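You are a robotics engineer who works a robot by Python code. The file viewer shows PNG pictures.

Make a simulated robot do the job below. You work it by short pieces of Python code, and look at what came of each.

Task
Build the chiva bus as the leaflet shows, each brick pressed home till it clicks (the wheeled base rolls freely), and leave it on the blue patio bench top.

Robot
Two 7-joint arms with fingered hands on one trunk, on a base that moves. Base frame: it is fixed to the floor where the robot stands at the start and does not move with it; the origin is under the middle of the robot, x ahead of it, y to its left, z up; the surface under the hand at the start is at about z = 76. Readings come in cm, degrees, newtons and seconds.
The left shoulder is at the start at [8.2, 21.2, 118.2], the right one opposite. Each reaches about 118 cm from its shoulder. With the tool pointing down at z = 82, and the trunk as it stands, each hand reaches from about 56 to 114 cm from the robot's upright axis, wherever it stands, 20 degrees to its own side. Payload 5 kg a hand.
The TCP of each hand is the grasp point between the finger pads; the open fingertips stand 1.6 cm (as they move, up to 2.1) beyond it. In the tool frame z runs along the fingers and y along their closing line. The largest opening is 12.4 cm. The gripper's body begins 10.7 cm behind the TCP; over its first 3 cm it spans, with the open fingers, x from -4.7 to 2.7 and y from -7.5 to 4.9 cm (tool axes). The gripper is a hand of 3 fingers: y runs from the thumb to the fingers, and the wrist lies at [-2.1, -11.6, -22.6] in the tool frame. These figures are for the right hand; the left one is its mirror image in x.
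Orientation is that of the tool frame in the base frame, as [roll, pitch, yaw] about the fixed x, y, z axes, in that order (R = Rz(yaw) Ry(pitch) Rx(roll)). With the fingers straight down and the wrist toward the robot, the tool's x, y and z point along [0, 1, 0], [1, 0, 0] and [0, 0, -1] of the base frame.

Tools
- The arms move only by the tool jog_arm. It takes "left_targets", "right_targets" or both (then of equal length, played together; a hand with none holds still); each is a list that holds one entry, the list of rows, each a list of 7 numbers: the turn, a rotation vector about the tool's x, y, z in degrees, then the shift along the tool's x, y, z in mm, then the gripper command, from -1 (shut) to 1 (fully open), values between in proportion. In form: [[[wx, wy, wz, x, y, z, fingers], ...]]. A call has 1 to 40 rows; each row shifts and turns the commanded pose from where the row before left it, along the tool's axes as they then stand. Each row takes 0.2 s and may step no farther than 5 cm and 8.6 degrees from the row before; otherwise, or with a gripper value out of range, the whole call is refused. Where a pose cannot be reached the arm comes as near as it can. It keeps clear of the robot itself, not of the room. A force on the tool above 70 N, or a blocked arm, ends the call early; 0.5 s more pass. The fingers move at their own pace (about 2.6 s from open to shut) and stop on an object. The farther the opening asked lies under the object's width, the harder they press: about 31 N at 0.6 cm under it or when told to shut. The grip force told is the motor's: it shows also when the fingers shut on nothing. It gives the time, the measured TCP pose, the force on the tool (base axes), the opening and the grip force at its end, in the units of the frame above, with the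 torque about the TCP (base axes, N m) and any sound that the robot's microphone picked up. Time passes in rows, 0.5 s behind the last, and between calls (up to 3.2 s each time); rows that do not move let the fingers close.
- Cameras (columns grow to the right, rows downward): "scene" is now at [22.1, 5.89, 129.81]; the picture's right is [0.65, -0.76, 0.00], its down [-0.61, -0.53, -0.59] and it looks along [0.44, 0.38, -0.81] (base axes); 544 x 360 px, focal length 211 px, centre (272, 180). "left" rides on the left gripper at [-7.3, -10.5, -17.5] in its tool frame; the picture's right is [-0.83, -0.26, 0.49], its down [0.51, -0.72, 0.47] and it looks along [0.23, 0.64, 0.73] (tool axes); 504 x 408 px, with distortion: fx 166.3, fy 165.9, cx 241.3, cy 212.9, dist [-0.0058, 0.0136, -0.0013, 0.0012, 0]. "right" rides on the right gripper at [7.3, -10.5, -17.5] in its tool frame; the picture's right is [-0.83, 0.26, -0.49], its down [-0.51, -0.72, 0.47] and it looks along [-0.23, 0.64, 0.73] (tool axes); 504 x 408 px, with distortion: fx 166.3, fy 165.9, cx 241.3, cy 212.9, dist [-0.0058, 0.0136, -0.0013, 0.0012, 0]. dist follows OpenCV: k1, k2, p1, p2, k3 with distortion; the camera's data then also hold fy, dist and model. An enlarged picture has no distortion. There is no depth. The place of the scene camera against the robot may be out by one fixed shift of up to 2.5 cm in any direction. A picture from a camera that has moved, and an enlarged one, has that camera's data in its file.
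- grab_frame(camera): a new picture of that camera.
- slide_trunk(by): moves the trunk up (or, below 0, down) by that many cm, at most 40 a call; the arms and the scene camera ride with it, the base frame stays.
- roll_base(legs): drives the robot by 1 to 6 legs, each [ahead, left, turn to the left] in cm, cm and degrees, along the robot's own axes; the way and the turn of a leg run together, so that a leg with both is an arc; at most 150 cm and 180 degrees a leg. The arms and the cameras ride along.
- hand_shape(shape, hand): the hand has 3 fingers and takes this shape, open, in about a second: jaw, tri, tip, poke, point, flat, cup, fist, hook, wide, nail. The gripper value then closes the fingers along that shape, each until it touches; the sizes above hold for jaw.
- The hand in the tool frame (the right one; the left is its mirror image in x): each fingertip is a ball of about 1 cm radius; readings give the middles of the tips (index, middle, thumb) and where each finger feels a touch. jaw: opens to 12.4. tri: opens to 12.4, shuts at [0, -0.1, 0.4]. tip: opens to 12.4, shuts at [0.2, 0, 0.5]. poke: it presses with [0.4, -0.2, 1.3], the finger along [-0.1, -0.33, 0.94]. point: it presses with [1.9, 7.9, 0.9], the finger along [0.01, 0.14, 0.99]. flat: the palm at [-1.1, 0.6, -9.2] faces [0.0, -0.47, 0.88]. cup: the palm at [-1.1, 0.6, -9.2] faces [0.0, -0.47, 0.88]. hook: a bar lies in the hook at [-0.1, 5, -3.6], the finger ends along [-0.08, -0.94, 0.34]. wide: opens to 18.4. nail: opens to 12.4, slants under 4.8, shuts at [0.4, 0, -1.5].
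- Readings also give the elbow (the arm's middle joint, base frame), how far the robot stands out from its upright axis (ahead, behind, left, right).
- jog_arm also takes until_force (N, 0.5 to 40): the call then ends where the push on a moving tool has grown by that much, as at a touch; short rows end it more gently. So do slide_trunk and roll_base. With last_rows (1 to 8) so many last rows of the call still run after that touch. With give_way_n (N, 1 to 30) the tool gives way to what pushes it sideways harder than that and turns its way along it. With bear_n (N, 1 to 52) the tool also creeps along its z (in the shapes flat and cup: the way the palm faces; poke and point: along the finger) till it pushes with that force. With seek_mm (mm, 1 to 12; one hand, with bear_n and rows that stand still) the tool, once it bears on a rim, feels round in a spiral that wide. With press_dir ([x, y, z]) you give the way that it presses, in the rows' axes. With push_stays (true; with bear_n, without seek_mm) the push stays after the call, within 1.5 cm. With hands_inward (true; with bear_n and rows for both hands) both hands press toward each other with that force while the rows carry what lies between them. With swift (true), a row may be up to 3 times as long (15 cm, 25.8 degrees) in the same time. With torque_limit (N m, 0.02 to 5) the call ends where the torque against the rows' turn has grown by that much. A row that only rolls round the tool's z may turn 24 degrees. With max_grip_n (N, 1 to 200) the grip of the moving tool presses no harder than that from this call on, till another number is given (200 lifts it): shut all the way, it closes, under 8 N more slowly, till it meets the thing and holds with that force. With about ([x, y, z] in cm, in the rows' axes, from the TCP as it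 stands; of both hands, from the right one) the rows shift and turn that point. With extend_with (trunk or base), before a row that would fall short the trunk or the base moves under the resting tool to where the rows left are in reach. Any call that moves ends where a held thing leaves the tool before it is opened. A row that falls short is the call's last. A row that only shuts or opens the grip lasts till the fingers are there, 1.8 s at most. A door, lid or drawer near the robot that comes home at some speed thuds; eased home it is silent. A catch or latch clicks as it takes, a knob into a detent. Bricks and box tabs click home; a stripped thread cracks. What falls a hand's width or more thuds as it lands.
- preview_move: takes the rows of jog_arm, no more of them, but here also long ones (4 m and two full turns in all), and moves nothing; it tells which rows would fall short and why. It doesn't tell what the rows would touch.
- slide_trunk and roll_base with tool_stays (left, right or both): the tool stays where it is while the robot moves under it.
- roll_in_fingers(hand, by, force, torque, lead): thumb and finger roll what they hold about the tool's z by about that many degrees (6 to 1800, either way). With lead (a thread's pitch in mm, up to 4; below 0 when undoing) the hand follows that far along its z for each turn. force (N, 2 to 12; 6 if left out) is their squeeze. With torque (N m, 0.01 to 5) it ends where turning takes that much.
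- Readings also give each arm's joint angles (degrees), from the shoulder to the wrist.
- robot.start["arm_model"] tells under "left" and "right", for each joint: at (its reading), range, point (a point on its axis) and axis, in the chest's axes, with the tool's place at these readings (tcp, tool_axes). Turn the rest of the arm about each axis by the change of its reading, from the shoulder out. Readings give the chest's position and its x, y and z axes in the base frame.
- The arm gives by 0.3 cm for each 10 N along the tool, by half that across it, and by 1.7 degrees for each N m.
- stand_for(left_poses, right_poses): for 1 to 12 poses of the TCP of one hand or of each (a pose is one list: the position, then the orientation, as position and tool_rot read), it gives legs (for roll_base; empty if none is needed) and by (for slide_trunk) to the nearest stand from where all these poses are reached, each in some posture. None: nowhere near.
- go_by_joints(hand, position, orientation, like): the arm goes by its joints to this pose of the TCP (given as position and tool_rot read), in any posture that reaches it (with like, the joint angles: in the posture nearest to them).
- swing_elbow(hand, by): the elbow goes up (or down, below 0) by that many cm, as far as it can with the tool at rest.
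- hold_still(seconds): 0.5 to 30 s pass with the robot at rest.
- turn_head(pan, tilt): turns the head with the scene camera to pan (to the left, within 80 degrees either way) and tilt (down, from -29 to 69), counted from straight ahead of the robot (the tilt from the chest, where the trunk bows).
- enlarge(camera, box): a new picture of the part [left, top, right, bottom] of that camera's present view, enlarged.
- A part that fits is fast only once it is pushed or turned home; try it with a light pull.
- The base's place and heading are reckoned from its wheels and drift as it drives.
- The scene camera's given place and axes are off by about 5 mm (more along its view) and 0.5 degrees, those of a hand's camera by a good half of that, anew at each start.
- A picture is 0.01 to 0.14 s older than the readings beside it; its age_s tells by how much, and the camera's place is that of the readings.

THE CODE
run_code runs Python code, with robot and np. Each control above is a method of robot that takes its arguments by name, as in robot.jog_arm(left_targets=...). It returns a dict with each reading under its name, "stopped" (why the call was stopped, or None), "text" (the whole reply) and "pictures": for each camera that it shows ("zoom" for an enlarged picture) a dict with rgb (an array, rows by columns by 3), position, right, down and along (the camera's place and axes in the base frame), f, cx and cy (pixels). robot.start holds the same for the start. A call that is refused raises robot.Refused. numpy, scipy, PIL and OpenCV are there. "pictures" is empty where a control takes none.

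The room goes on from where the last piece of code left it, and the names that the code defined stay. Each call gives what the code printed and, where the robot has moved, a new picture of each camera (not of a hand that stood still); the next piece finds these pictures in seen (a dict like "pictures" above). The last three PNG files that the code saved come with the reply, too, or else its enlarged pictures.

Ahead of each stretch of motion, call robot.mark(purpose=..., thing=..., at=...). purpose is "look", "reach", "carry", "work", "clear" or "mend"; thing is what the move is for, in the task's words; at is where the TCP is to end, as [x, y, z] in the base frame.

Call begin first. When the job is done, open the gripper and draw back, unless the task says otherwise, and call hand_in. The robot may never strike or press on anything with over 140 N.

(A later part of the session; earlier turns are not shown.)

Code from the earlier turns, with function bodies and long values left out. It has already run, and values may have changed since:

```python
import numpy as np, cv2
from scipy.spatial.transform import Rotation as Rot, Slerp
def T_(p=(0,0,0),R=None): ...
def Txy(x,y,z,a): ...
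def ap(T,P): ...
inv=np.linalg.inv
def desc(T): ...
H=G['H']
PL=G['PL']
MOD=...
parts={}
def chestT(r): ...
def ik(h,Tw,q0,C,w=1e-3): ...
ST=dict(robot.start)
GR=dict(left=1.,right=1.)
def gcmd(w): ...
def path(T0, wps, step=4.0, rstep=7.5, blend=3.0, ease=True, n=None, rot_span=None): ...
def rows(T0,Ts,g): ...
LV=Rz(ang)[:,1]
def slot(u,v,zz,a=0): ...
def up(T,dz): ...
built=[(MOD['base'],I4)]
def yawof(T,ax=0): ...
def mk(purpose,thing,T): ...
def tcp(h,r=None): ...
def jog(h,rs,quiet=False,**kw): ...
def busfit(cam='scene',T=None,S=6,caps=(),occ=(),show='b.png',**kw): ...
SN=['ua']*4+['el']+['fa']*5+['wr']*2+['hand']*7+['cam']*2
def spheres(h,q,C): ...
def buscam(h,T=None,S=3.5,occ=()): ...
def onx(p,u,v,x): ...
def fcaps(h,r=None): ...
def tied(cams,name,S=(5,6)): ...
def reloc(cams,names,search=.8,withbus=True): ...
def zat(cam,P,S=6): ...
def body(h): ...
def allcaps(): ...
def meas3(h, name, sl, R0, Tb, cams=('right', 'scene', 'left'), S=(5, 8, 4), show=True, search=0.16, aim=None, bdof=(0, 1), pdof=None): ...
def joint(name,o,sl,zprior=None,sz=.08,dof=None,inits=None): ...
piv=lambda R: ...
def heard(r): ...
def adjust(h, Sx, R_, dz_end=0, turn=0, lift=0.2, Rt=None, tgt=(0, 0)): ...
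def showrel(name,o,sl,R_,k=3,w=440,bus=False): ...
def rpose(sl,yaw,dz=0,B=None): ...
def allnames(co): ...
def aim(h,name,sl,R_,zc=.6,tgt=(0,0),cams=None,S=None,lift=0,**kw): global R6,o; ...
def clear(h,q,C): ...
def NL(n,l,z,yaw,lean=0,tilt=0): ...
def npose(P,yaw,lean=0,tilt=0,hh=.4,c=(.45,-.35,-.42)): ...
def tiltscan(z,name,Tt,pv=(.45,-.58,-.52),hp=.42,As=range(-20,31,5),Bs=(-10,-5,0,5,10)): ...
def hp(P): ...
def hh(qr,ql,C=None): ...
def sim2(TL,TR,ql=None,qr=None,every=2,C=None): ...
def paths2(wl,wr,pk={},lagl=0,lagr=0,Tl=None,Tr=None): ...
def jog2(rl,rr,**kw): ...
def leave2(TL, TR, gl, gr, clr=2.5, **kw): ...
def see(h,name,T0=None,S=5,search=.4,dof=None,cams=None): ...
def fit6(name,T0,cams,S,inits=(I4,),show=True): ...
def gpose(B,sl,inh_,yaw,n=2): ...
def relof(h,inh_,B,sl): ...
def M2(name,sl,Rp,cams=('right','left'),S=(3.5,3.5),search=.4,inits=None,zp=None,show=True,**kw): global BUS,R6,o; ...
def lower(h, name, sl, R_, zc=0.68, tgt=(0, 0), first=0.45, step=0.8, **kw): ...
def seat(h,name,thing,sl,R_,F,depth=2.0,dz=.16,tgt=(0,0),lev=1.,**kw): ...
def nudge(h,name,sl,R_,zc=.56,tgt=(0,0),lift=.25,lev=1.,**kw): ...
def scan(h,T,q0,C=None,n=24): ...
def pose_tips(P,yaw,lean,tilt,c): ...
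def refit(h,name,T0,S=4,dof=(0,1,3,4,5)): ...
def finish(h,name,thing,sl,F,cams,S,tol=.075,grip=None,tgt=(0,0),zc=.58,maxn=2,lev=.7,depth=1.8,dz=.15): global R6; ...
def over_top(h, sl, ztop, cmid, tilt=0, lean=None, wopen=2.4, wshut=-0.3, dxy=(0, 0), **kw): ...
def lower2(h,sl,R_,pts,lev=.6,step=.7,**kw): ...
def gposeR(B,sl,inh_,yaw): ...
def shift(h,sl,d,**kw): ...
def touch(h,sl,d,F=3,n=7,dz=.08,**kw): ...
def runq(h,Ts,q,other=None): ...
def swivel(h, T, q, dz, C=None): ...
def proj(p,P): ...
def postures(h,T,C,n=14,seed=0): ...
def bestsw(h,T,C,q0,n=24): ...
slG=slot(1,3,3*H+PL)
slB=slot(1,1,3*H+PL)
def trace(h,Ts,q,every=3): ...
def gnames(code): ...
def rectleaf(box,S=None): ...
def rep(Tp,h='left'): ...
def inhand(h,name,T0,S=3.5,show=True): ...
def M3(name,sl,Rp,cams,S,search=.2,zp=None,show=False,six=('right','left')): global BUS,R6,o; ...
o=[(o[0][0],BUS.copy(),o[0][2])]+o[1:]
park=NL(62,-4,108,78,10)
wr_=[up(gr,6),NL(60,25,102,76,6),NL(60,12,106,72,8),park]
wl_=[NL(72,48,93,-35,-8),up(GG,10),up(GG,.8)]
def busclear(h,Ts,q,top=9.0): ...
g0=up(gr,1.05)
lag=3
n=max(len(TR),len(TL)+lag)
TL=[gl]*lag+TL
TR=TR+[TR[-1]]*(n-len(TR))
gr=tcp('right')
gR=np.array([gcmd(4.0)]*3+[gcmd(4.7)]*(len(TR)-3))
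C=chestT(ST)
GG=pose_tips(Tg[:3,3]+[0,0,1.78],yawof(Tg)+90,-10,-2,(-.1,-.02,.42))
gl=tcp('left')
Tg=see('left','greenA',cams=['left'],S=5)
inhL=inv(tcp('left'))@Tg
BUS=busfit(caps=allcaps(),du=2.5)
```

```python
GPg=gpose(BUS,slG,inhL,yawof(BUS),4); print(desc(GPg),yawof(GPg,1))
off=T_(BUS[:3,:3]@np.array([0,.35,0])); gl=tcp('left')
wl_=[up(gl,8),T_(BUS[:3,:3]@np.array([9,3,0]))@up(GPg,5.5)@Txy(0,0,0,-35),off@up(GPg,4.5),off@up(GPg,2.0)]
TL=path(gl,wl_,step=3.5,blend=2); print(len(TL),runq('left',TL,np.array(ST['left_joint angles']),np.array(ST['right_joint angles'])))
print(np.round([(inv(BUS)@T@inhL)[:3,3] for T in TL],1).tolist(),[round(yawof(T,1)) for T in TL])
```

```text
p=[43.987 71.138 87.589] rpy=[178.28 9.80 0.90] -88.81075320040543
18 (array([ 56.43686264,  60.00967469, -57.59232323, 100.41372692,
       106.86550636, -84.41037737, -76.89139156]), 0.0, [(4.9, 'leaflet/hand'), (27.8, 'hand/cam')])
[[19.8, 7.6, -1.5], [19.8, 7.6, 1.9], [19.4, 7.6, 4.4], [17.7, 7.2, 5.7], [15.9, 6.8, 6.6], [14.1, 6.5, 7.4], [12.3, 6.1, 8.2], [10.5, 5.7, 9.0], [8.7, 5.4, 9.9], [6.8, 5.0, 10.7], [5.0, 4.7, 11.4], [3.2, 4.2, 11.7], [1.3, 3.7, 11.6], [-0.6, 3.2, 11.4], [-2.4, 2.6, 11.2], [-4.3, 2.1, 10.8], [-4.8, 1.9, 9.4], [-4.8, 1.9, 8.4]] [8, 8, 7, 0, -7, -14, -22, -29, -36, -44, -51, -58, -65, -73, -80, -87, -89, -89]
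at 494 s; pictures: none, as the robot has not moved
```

```python
mk('carry','green brick',GPg)
r=jog('left',rows(gl,TL,GR['left']))
BUS=buscam('left'); Rp=relof('left',inhL,BUS,slG); Rp=Rp@Txy(0,0,0,-90*round(yawof(Rp)/90)); print(desc(Rp))
R6=M3('greenA',slG,Rp,('left','scene'),(3.5,8),search=.32,show=True,six=())
```

```text
t=497.8 stopped=None
 left p=[44.21, 71.01, 89.75] rot=[178.4, 9.8, 1.2] F=[-0.5, -0.1, -0.2] M=[-0.02, 0.0, 0.01] w=2.69 gf=17.8 tips=[[-0.26, 2.24, 0.43], [1.17, -0.36, -6.92], [-0.03, -2.35, 0.33]] q=[59.1, 60.7, -61.4, 100.5, 108.1, -82.5, -77.0] elbow=[6.87, 90.29, 118.03]
  # left_touch: [[-0.12, 1.66, 0.42], -, [-0.02, -1.67, 0.32]]
  # left joints allow a turn about the tool's z of: [120.0, -210.0]
bus left p=[42.043 66.574 79.174] rpy=[0.00 0.00 -91.37] 0.61
p=[0.326 0.359 2.157] rpy=[0.03 0.01 0.32]
left rel [0.33 0.33 2.16] yaw 1.3 sc 0.66 0.66 | bus p=[42.052 66.565 79.174] rpy=[0.00 0.00 -91.34] dxy/dz [-0.56 -0.23]
scene rel [0.46 0.3  2.16] yaw -0.1 sc 0.7 0.42 | bus p=[42.035 66.382 79.174] rpy=[0.00 0.00 -91.46] dxy/dz [ 0.58 -0.37]
  joint p=[0.362 0.369 2.034] rpy=[0.42 1.01 0.66] 0.695
at 498 s; pictures: scene, left, left_m.png, scene_m.png
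```

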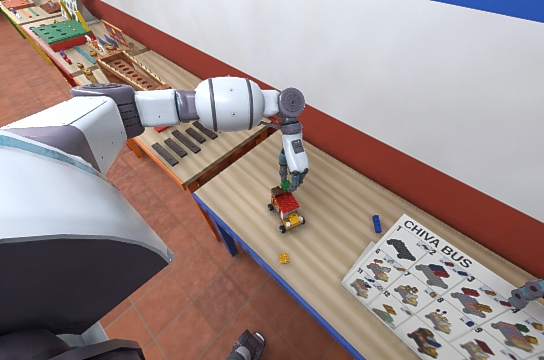

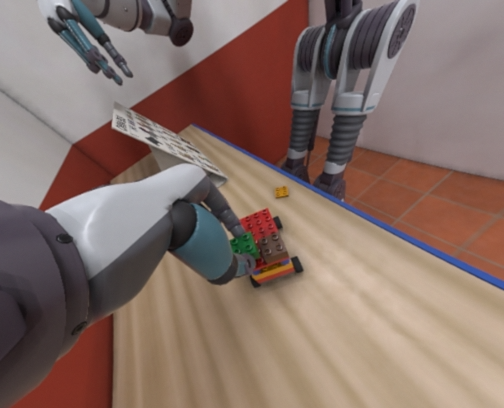

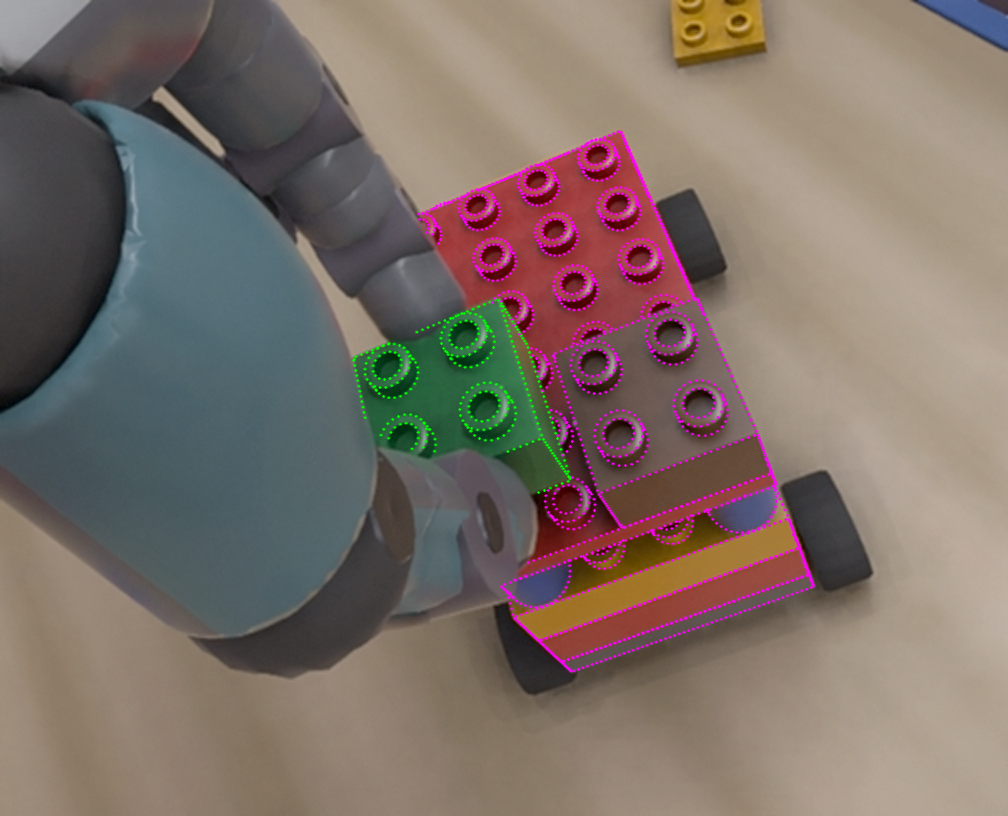

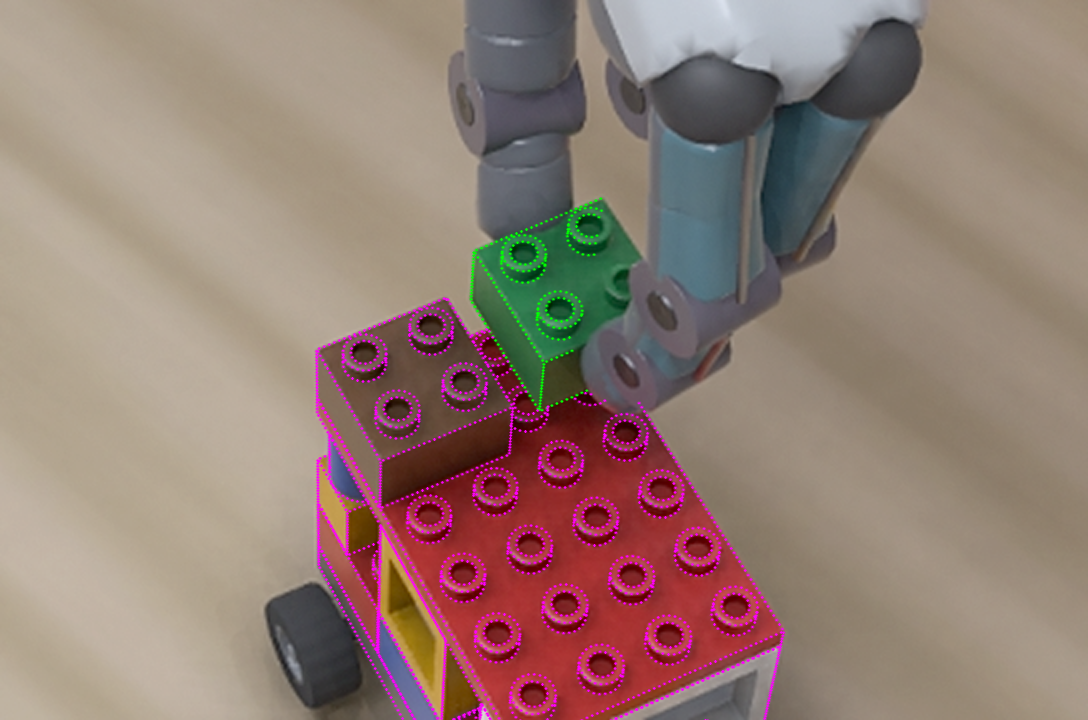

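```python
o=[(o[0][0],BUS.copy(),o[0][2])]+o[1:]
rs,g0,Sx=lower2('left',slG,R6,[(.1,.24,1.5),(0,.1,.9),(0,.03,.63)],lev=.6,step=.5)
r=jog('left',rs)
R6=M3('greenA',slG,Txy(0,0,.63,0),('left','scene'),(4,9),search=.2,show=False,six=()); showrel('greenA',o,slG,R6,k=2,bus=False)
```

```text
every row is in reach
left fingertips at the last pose, as now bent (base frame): [[43.7, 69.1, 87.8], [46.3, 71.9, 94.8], [43.8, 73.6, 87.8]]
t=499.5 stopped=None
 left p=[43.96, 71.3, 88.18] rot=[177.5, 10.1, 0.5] F=[0.2, -0.3, 0.3] M=[-0.03, 0.02, -0.02] w=2.6 gf=18.3 tips=[[-0.26, 2.24, 0.43], [1.17, -0.36, -6.92], [-0.14, -2.3, 0.25]] q=[58.8, 60.4, -62.7, 98.7, 108.7, -82.3, -79.4] elbow=[6.69, 90.07, 117.72]
  # left_touch: [[-0.21, 1.63, 0.48], -, [-0.05, -1.53, 0.42]]
  # left joints allow a turn about the tool's z of: [120.0, -220.0]
left rel [-0.1  -0.01  0.63] yaw 2.1 sc 0.7 0.69 | bus p=[41.914 66.511 79.174] rpy=[0.00 0.00 -91.16] dxy/dz [-0.58 -0.21]
scene rel [ 0.04 -0.03  0.63] yaw 1.9 sc 0.73 0.4 | bus p=[42.024 66.358 79.174] rpy=[0.00 0.00 -91.28] dxy/dz [ 0.57 -0.36]
  joint p=[-0.018 0.008 0.517] rpy=[-0.02 -0.21 1.99] 0.722
at 499 s; pictures: scene, left, a.png
```

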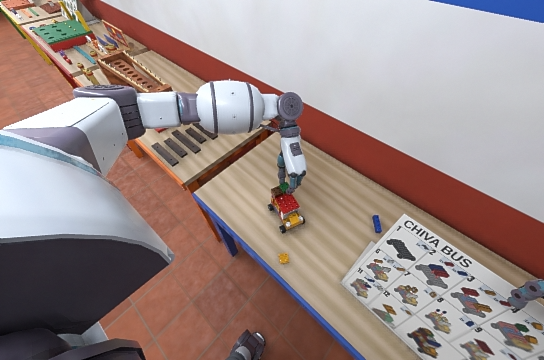

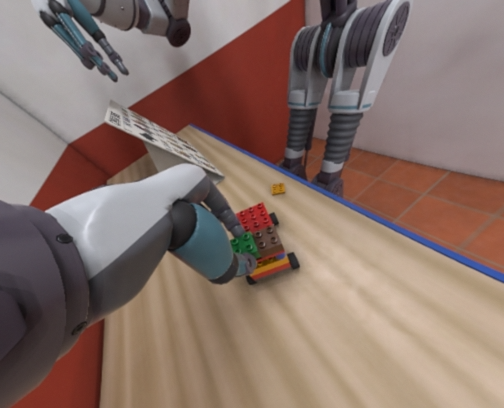

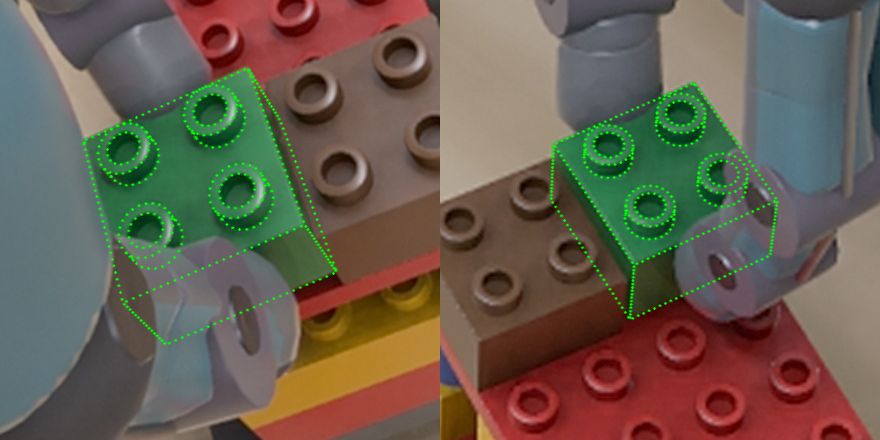

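```python
mk('work','green brick',GPg)
Sx=BUS@slG; g0=tcp('left'); g1=Sx@Txy(.02,0,-.02,-1.9)@inv(Sx)@g0
Ts=[g1,g1,up(g1,-.1),up(g1,-.2)]+[up(g1,-.2-.13*k) for k in range(1,14)]
r=jog('left',rows(g0,Ts,GR['left']),until_force=26,max_grip_n=20); print(heard(r))
R6=M3('greenA',slG,Txy(0,0,.08,0),('left','scene'),(4,9),search=.16,show=False,six=()); showrel('greenA',o,slG,R6,k=2,bus=False)
```

```text
t=503.5 stopped=stopped in row 17 (left hand): the force on the tool changed by as much as was asked; the commanded pose now lies on the row's line, as far along as the tool got
 left p=[44.06, 71.42, 87.48] rot=[177.5, 10.1, -1.5] F=[0.5, 1.4, 2.8] M=[-0.03, 0.01, 0.01] w=2.73 gf=19.9 tips=[[-0.26, 2.24, 0.43], [1.17, -0.36, -6.92], [-0.14, -2.3, 0.25]] q=[58.6, 59.5, -62.6, 97.9, 108.0, -83.5, -81.0] elbow=[7.29, 89.95, 117.42]
  # left_touch: [[-0.18, 1.54, 0.54], -, [-0.18, -1.63, 0.19]]
  # left joints allow a turn about the tool's z of: [110.0, -220.0]
  # heard: click
  # stopped in row 17 (left hand): the force on the tool changed by as much as was asked; the commanded pose now lies on the row's line, as far along as the tool got
['heard: click']
left rel [-0.07 -0.03  0.08] yaw -0.1 sc 0.7 0.68 | bus p=[41.969 66.653 79.174] rpy=[0.00 0.00 -91.40] dxy/dz [-0.59 -0.19]
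scene rel [ 0.05 -0.03  0.08] yaw -0.7 sc 0.71 0.42 | bus p=[42.009 66.479 79.174] rpy=[0.00 0.00 -91.45] dxy/dz [ 0.57 -0.35]
  joint p=[-0.010 -0.019 -0.026] rpy=[-0.37 0.27 -0.46] 0.72
at 504 s; pictures: scene, left, a.png
```

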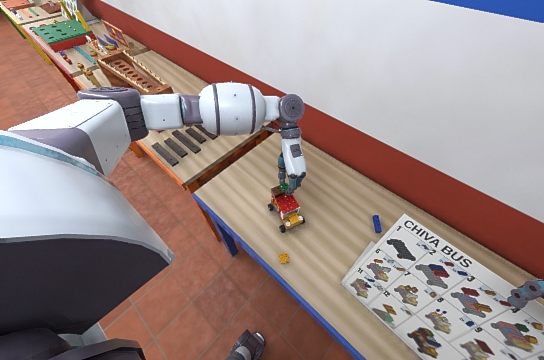

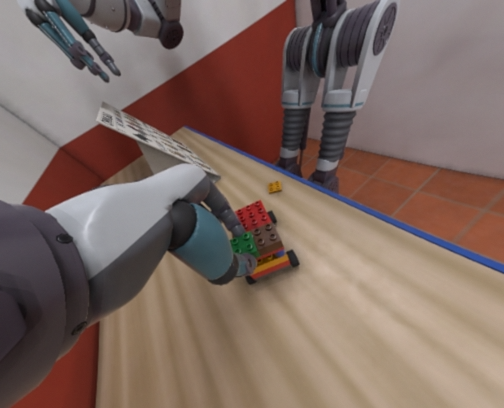

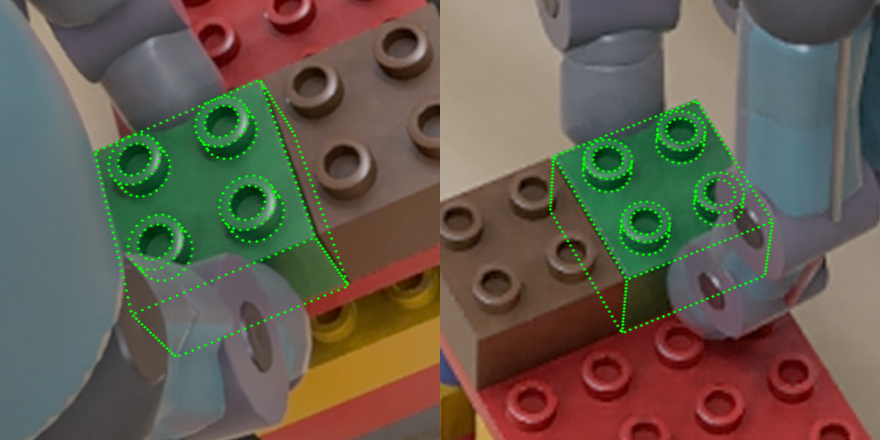

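```python
built.append((MOD[parts['greenA'][0]],slG))
sl14=slot(5.5,2,3*H+PL); slW=slot(4,2,3*H+PL); slY=slot(1,2,4*H+PL)
Tb=see('scene','b14',cams=['scene','right'],S=6); print(MOD[parts['b14'][0]])
C=chestT(ST); gl=tcp('left'); qr=np.array(ST['right_joint angles']); ql=np.array(ST['left_joint angles'])
for ln in(-8,-13,-18):
    G14=pose_tips(Tb[:3,3]+[0,.15,1.76],yawof(Tb),ln,2,(-.15,0,.42))
    TL=path(gl,[up(gl,4.5),T_(LV*6)@up(G14,9),up(G14,4),G14],step=3.5); print(ln,len(TL),runq('left',TL,ql,qr),busclear('left',TL[3:],ql))
```

```text
scene b14 p=[69.539 47.844 75.971] rpy=[0.00 0.00 -32.72] 0.68 d [-0.08  0.  ] | free z: -0.82
right b14 p=[69.741 48.205 75.971] rpy=[0.00 0.00 -30.49] 0.26 d [0.12 0.37] | free z: 1.88
{'nx': 1, 'ny': 4, 'h': 1.92, 'kind': 'box'}
-8 15 (array([ 59.06485216,  31.37112169, -68.5942493 ,  89.39364032,
        63.70986643, -50.68964079,  -4.06019139]), 0.0, [(4.5, 'leaflet/cam'), (27.0, 'hand/cam')]) (5.4, 'hand')
-13 15 (array([ 60.03238313,  31.26087066, -69.0533103 ,  86.46346705,
        71.68256711, -50.21068549,  -7.63155909]), 0.0, [(5.8, 'leaflet/cam'), (28.2, 'hand/cam')]) (5.4, 'hand')
-18 15 (array([ 60.67482217,  30.89598599, -69.2000403 ,  83.28774887,
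        79.46648171, -50.44600652, -11.51065646]), 0.0, [(7.3, 'leaflet/cam'), (29.6, 'hand/cam')]) (5.4, 'hand')
at 504 s; pictures: scene_m.png, right_m.png
```

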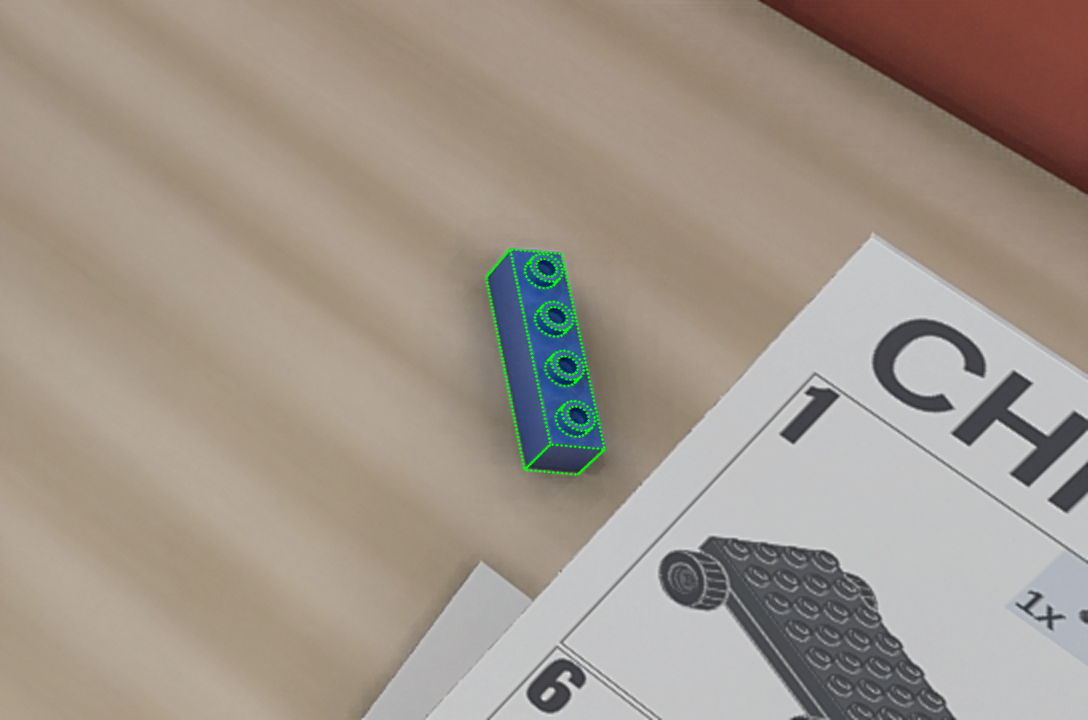

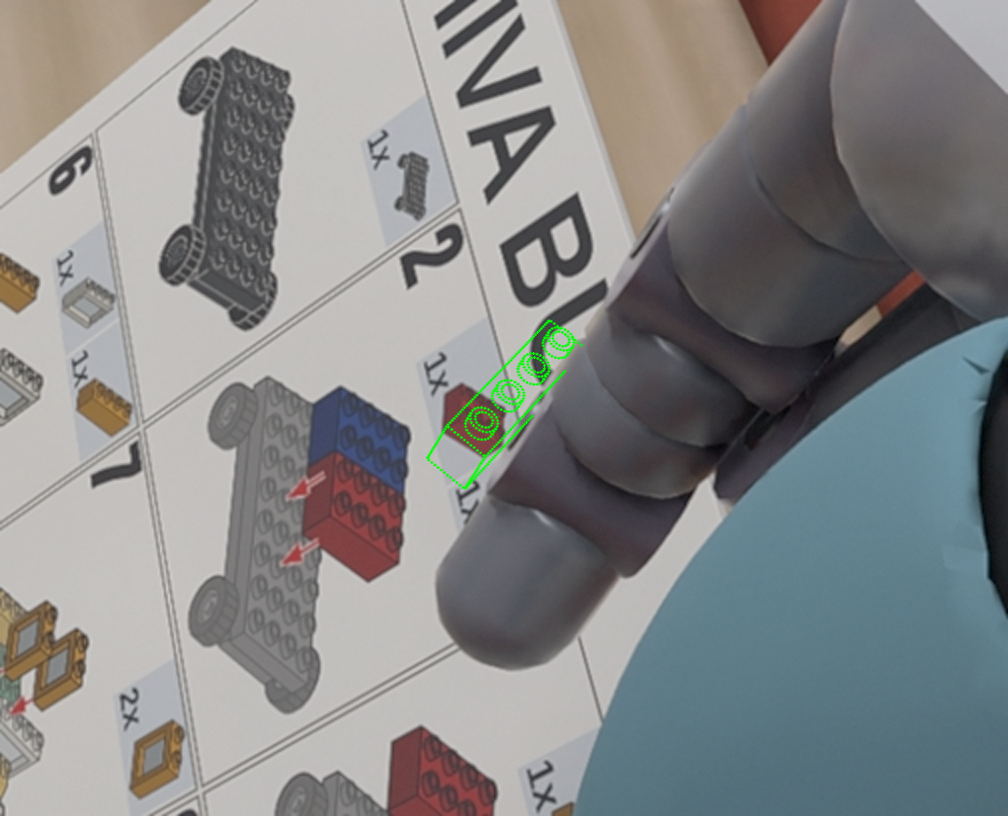

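```python
parts['b14'][1]=Tb
G14=pose_tips(Tb[:3,3]+[0,.15,1.76],yawof(Tb),-12,2,(-.15,0,.42))
mk('reach','blue 1x4 brick',G14)
r=jog('left',rows(gl,[up(gl,.15)],GR['left'])+[[0,0,0,0,0,0,gcmd(4.0)]])
gl=tcp('left'); TL=path(gl,[up(gl,4.5),T_(LV*6)@up(G14,9),up(G14,4),up(G14,.8)],step=3.5,blend=2)
r=jog('left',rows(gl,TL,np.array([gcmd(4.0)]*4+[gcmd(3.2)]*(len(TL)-4))))
print(clear('left',ST['left_joint angles'],chestT(ST)))
Tb=see('left','b14',cams=['left'],S=4); parts['b14'][1]=Tb
```

```text
t=505.6 stopped=None
 left p=[43.87, 71.25, 87.56] rot=[177.5, 10.2, -1.5] F=[-0.2, 0.4, 0.3] M=[-0.03, 0.0, -0.03] w=4.03 gf=0.1 tips=[[-0.06, 3.01, 0.55], [1.22, -0.42, -5.74], [-0.03, -3.14, 0.32]] q=[58.4, 59.6, -62.6, 98.0, 108.0, -83.4, -81.0] elbow=[7.28, 89.72, 117.38]
  # left joints allow a turn about the tool's z of: [110.0, -220.0]
t=509.0 stopped=None
 left p=[69.7, 48.27, 79.12] rot=[-178.0, 12.1, 57.1] F=[-0.2, 1.1, 0.3] M=[-0.02, -0.01, 0.0] w=3.2 gf=0.1 tips=[[-0.22, 2.55, 0.4], [1.32, -0.45, -5.62], [0.04, -2.76, 0.39]] q=[60.6, 31.7, -69.3, 87.6, 70.8, -50.6, -6.6] elbow=[24.86, 78.56, 107.44]
  # left joints allow a turn about the tool's z of: [160.0, -170.0]
(6.0, 'leaflet/cam')
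left b14 p=[69.556 47.977 75.971] rpy=[0.00 0.00 -32.51] 0.66 d [0.02 0.13] | free z: -0.12
at 509 s; pictures: scene, left, left_m.png
```

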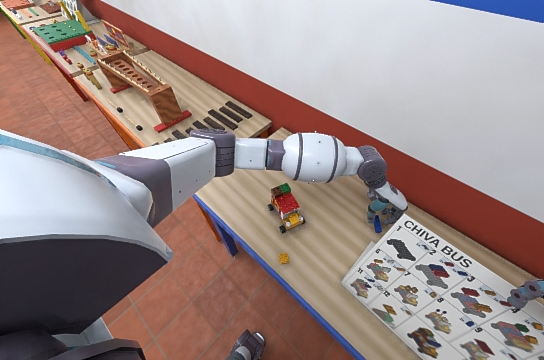

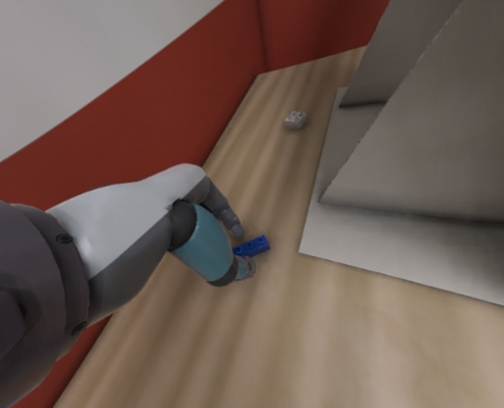

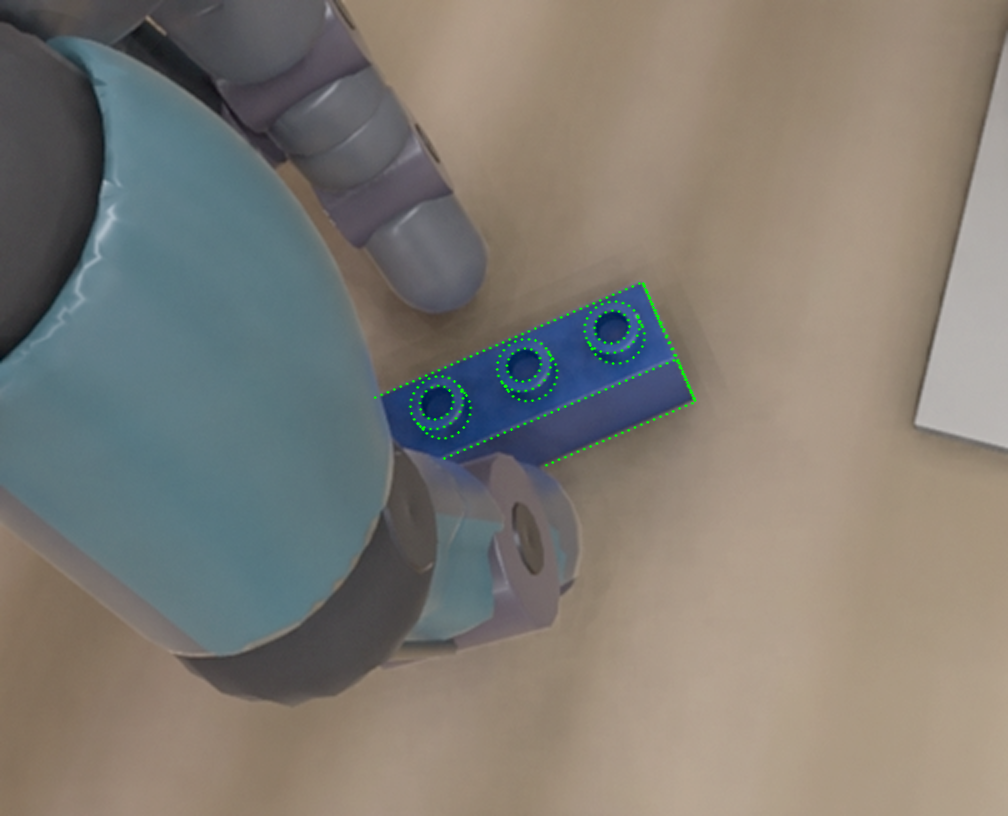

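```python
G14=pose_tips(Tb[:3,3]+[0,0,1.72],yawof(Tb),-12,-1,(-.17,.05,.42)); gl=tcp('left')
r=jog('left',rows(gl,[up(G14,.3),G14],GR['left'])+[[0,0,0,0,0,0,gcmd(0.)]]*2,max_grip_n=16)
Tb2=inhand('left','b14',Tb,S=4); inhL=inv(tcp('left'))@Tb2
print(np.round([ap(inv(Tb2)@tcp('left'),np.array(f)) for f in ST['left_fingertips']],2))
BUS=busfit(caps=allcaps(),du=2.5,show='b.png')
```

```text
t=511.6 stopped=None
 left p=[69.67, 48.27, 78.17] rot=[178.9, 11.7, 57.9] F=[-0.2, -0.3, -0.3] M=[0.0, 0.01, 0.02] w=1.28 gf=15.7 tips=[[-0.27, 1.28, 0.45], [1.35, -0.36, -6.52], [0.04, -1.62, 0.28]] q=[58.6, 32.7, -68.5, 88.5, 69.5, -46.7, -6.6] elbow=[22.93, 78.81, 106.62]
  # left_touch: [[-0.17, 0.63, 0.45], -, [0.03, -0.85, 0.26]]
  # left joints allow a turn about the tool's z of: [160.0, -120.0]
p=[69.469 48.201 76.008] rpy=[0.79 -0.53 -37.20] 0.64
[[ 1.37  0.04  1.82]
 [-0.61  2.96  8.27]
 [-1.55  0.11  1.9 ]]
bus p=[42.013 66.354 79.174] rpy=[0.00 0.00 -91.37] [np.float64(0.69), np.float64(0.69), np.float64(0.39), np.float64(0.28)]
at 512 s; pictures: scene, left, left_m.png, b.png
```

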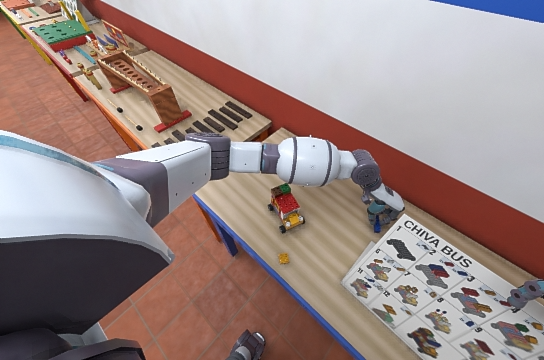

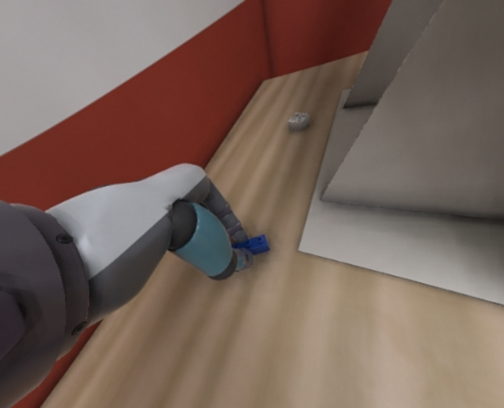

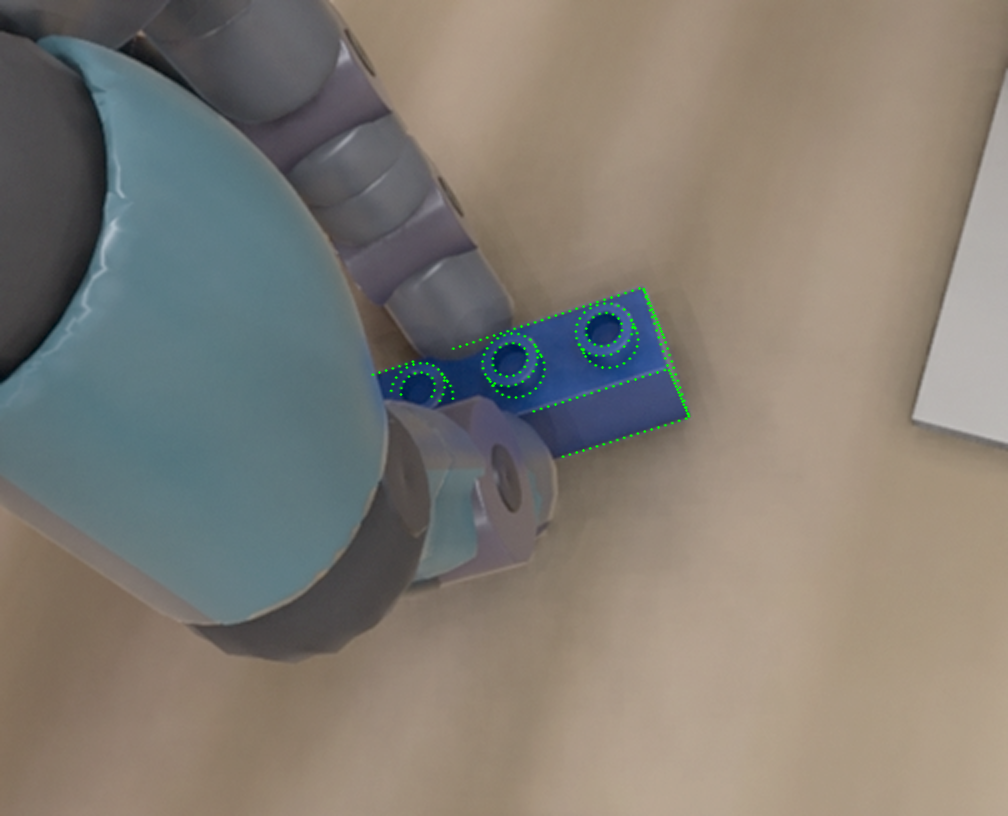

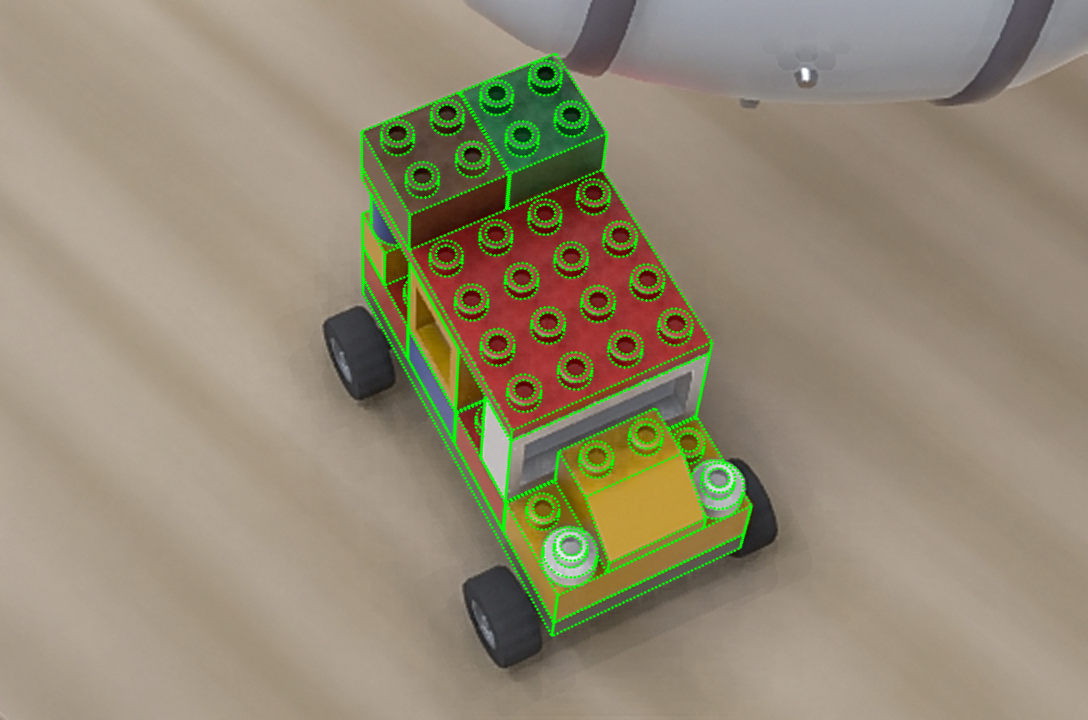

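```python
BL=T_((0,.17,0))@BUS
GP14=gpose(BL,sl14,inhL,yawof(BUS)); print(desc(GP14),yawof(GP14,1)); gl=tcp('left')
wl_=[up(gl,4),T_(LV*7+[0,0,8])@gl,up(GP14,4.2),up(GP14,1.7)]
TL=path(gl,wl_,step=3.5,blend=2); print(len(TL),runq('left',TL,np.array(ST['left_joint angles']),np.array(ST['right_joint angles'])))
print(np.round([(inv(BUS)@T@inhL)[:3,3] for T in TL],1).tolist()[-7:])
mk('carry','blue 1x4 brick',GP14)
r=jog('left',rows(gl,TL,GR['left']))
BUS=buscam('left'); Rp=relof('left',inhL,BUS,sl14); print(desc(Rp))
R6=M3('b14',sl14,Rp,('left','scene'),(3.5,8),search=.32,show=True,six=())
```

```text
p=[42.238 64.064 87.769] rpy=[179.48 12.44 3.85] -86.03414632393282
14 (array([ 57.81783432,  59.98509382, -63.23716183, 108.71587538,
       104.80798453, -78.3138387 , -65.64002165]), 0.0, [(6.2, 'leaflet/cam'), (28.9, 'hand/cam')])
[[6.8, 13.2, 7.6], [5.7, 10.1, 8.3], [4.7, 7.0, 9.0], [3.6, 3.9, 9.7], [2.5, 0.8, 10.4], [2.2, -0.0, 9.1], [2.2, -0.0, 8.1]]
t=515.0 stopped=None
 left p=[42.23, 64.01, 89.27] rot=[179.8, 12.6, 3.8] F=[0.3, 0.1, -0.1] M=[-0.02, 0.0, -0.01] w=1.21 gf=16.1 tips=[[-0.31, 1.4, 0.49], [1.27, -0.27, -7.07], [0.04, -1.62, 0.28]] q=[58.9, 60.2, -64.8, 108.8, 104.9, -77.8, -65.5] elbow=[7.1, 90.28, 117.62]
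  # left_touch: [[-0.3, 0.69, 0.48], -, [-0.09, -0.85, 0.25]]
  # left joints allow a turn about the tool's z of: [130.0, -200.0]
bus left p=[41.906 66.537 79.174] rpy=[0.00 0.00 -91.43] 0.59
p=[0.060 -0.060 1.705] rpy=[-0.07 0.27 -0.07]
left rel [ 0.08 -0.09  1.7 ] yaw 0.6 sc 0.74 0.41 | bus p=[41.906 66.526 79.174] rpy=[0.00 0.00 -91.29] dxy/dz [-0.51 -0.19]
scene rel [ 0.08 -0.07  1.7 ] yaw -0.2 sc 0.73 0.62 | bus p=[42.011 66.365 79.174] rpy=[0.00 0.00 -91.35] dxy/dz [ 0.46 -0.34]
  joint p=[0.040 -0.125 1.705] rpy=[-0.94 1.29 0.42] 0.749
at 515 s; pictures: scene, left, left_m.png, scene_m.png
```

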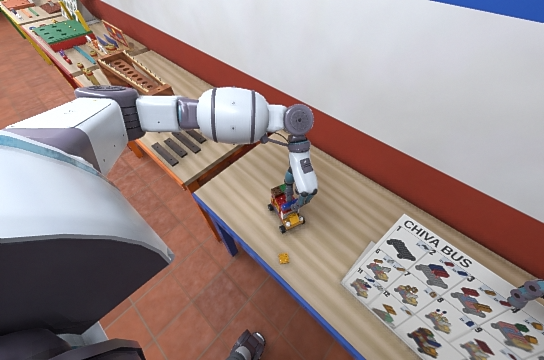

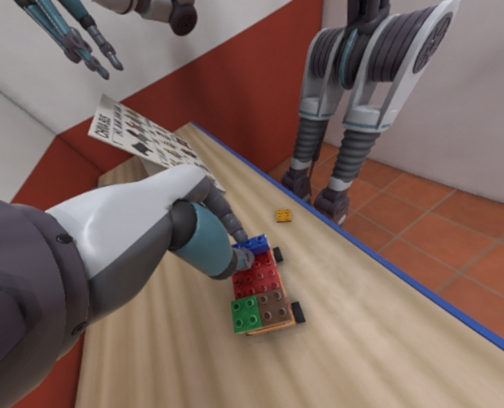

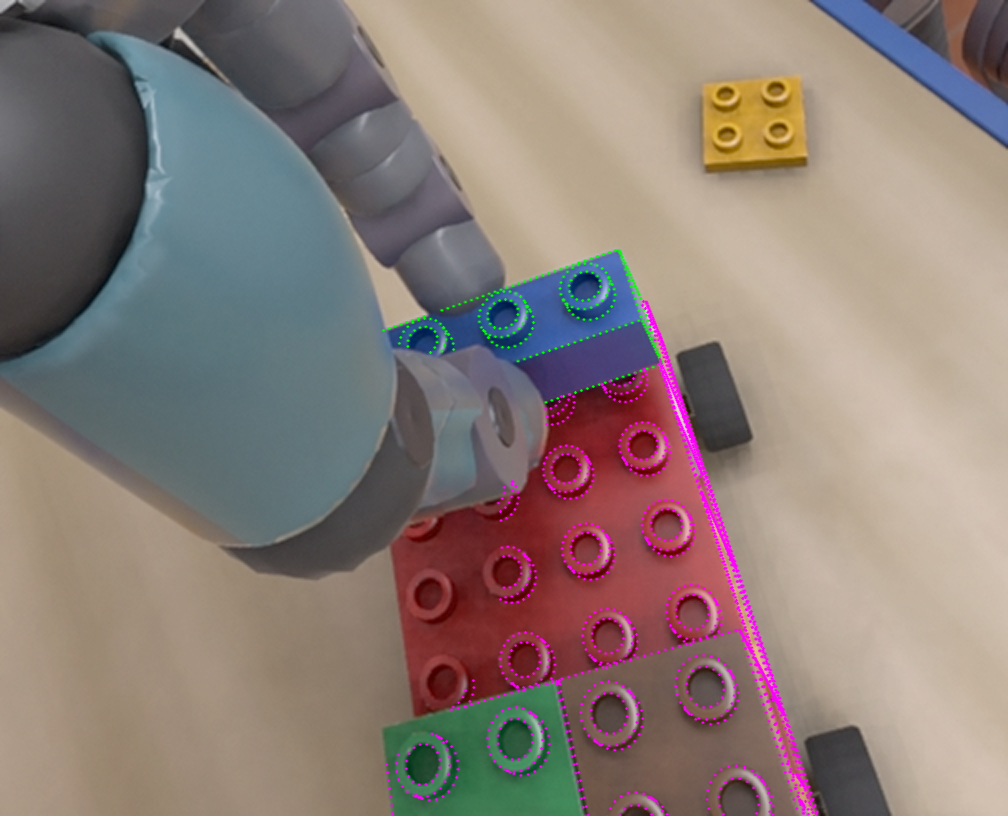

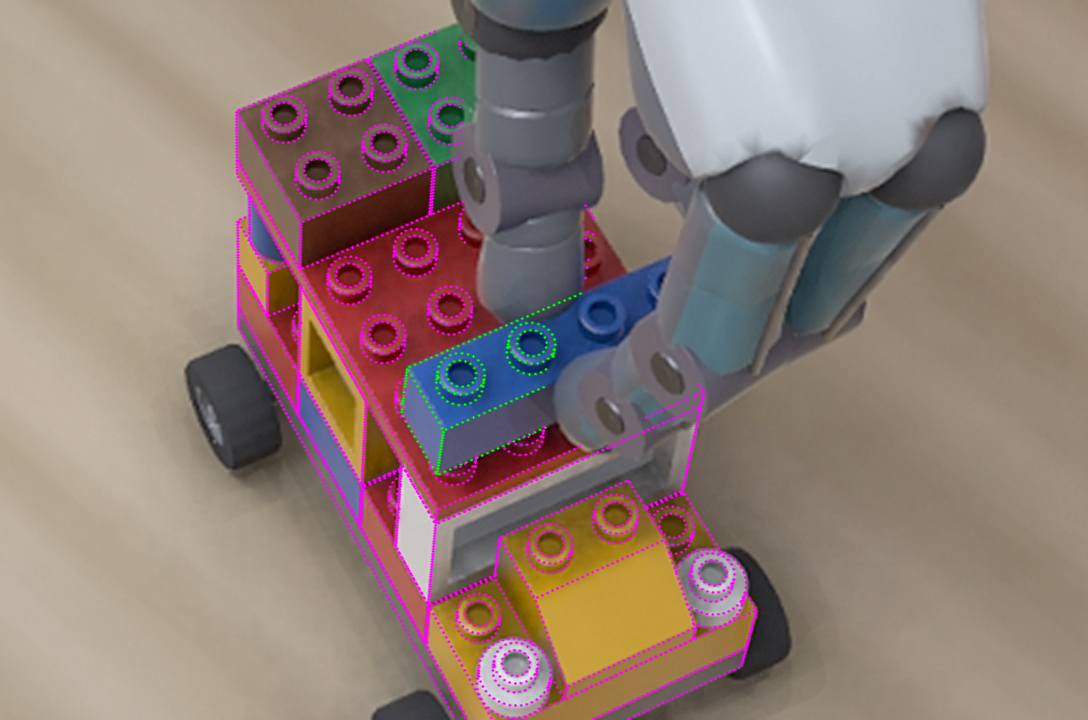

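```python
o=[(o[0][0],BUS.copy(),o[0][2])]+o[1:]
Rc=T_((.055,-.105,1.705),Rot.from_euler('xyz',[-.4,.7,.3],degrees=True).as_matrix())
Rp=lower('left','b14',sl14,Rc,zc=.63,step=.5)
R6=M3('b14',sl14,Txy(0,0,.6,0),('left','scene'),(3.8,9),search=.16,show=False,six=()); showrel('b14',o,sl14,R6,k=1.5,bus=False)
```

```text
t=516.0 stopped=None
 left p=[42.32, 64.06, 88.35] rot=[178.8, 12.1, 3.1] F=[-0.3, -0.6, -0.6] M=[-0.03, -0.02, -0.02] w=1.21 gf=15.9 tips=[[-0.31, 1.4, 0.49], [1.27, -0.27, -7.07], [0.04, -1.62, 0.28]] q=[58.0, 60.0, -64.7, 107.7, 105.2, -77.3, -67.8] elbow=[6.55, 89.72, 117.35]
  # left_touch: [[-0.31, 0.72, 0.46], -, [-0.09, -0.79, 0.3]]
  # left joints allow a turn about the tool's z of: [130.0, -200.0]
  by arm p=[-0.051 0.009 0.659] rpy=[0.07 -0.19 -0.13]
left rel [0.01 0.04 0.6 ] yaw 0.3 sc 0.76 0.36 | bus p=[41.878 66.563 79.174] rpy=[0.00 0.00 -91.24] dxy/dz [-0.53 -0.2 ]
scene rel [-0.09  0.07  0.6 ] yaw -0.4 sc 0.75 0.62 | bus p=[41.998 66.368 79.174] rpy=[0.00 0.00 -91.33] dxy/dz [ 0.46 -0.33]
  joint p=[-0.064 -0.014 0.686] rpy=[-1.14 0.69 -0.25] 0.761
at 516 s; pictures: scene, left, a.png
```

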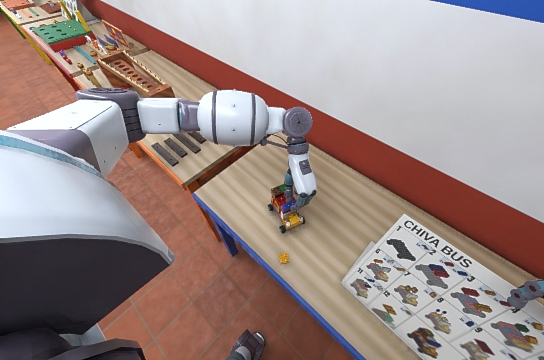

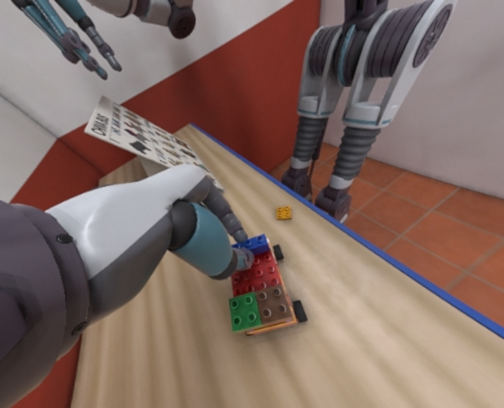

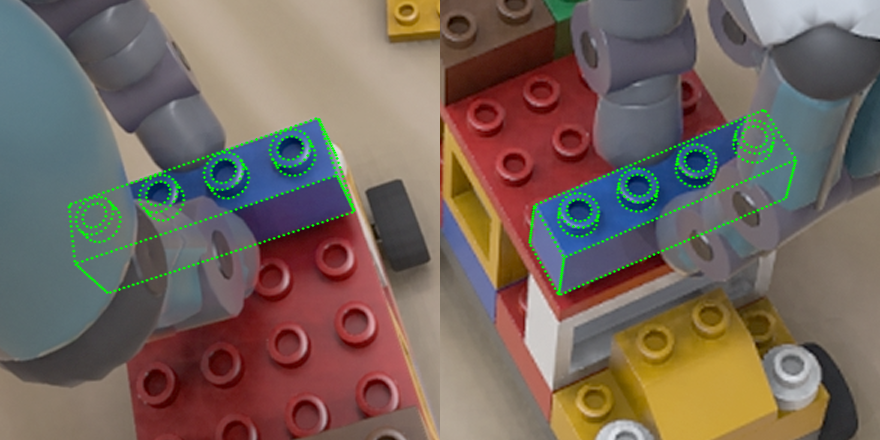

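```python
mk('work','blue 1x4 brick',GP14)
dd=touch('left',sl14,(.05,0,-.12),F=5,n=8,dz=.08)
R6=M3('b14',sl14,Txy(0,0,.33,0),('left','scene'),(3.8,9),search=.16,show=False,six=()); showrel('b14',o,sl14,R6,k=1.5,bus=False)
```

```text
t=517.8 stopped=stopped in row 6 (left hand): the force on the tool changed by as much as was asked; the commanded pose now lies on the row's line, as far along as the tool got
 left p=[42.29, 64.0, 88.12] rot=[178.8, 12.0, 3.1] F=[0.3, 0.3, 0.7] M=[-0.02, 0.02, 0.02] w=1.21 gf=15.6 tips=[[-0.31, 1.4, 0.49], [1.27, -0.27, -7.07], [0.04, -1.62, 0.28]] q=[57.8, 59.8, -64.7, 107.6, 105.0, -77.1, -67.9] elbow=[7.05, 90.04, 117.15]
  # left_touch: [[-0.4, 0.8, 0.5], -, [-0.11, -0.78, 0.28]]
  # left joints allow a turn about the tool's z of: [130.0, -200.0]
  # stopped in row 6 (left hand): the force on the tool changed by as much as was asked; the commanded pose now lies on the row's line, as far along as the tool got
[]
  moved [ 0.16  0.09 -0.34]
left rel [0.02 0.09 0.33] yaw 0.1 sc 0.75 0.37 | bus p=[41.911 66.450 79.174] rpy=[0.00 0.00 -91.22] dxy/dz [-0.53 -0.2 ]
scene rel [-0.04  0.11  0.33] yaw -0.4 sc 0.73 0.62 | bus p=[41.999 66.312 79.174] rpy=[0.00 0.00 -91.35] dxy/dz [ 0.45 -0.33]
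  joint p=[-0.061 0.077 0.398] rpy=[-0.12 1.13 -0.05] 0.748
at 518 s; pictures: scene, a.png
```

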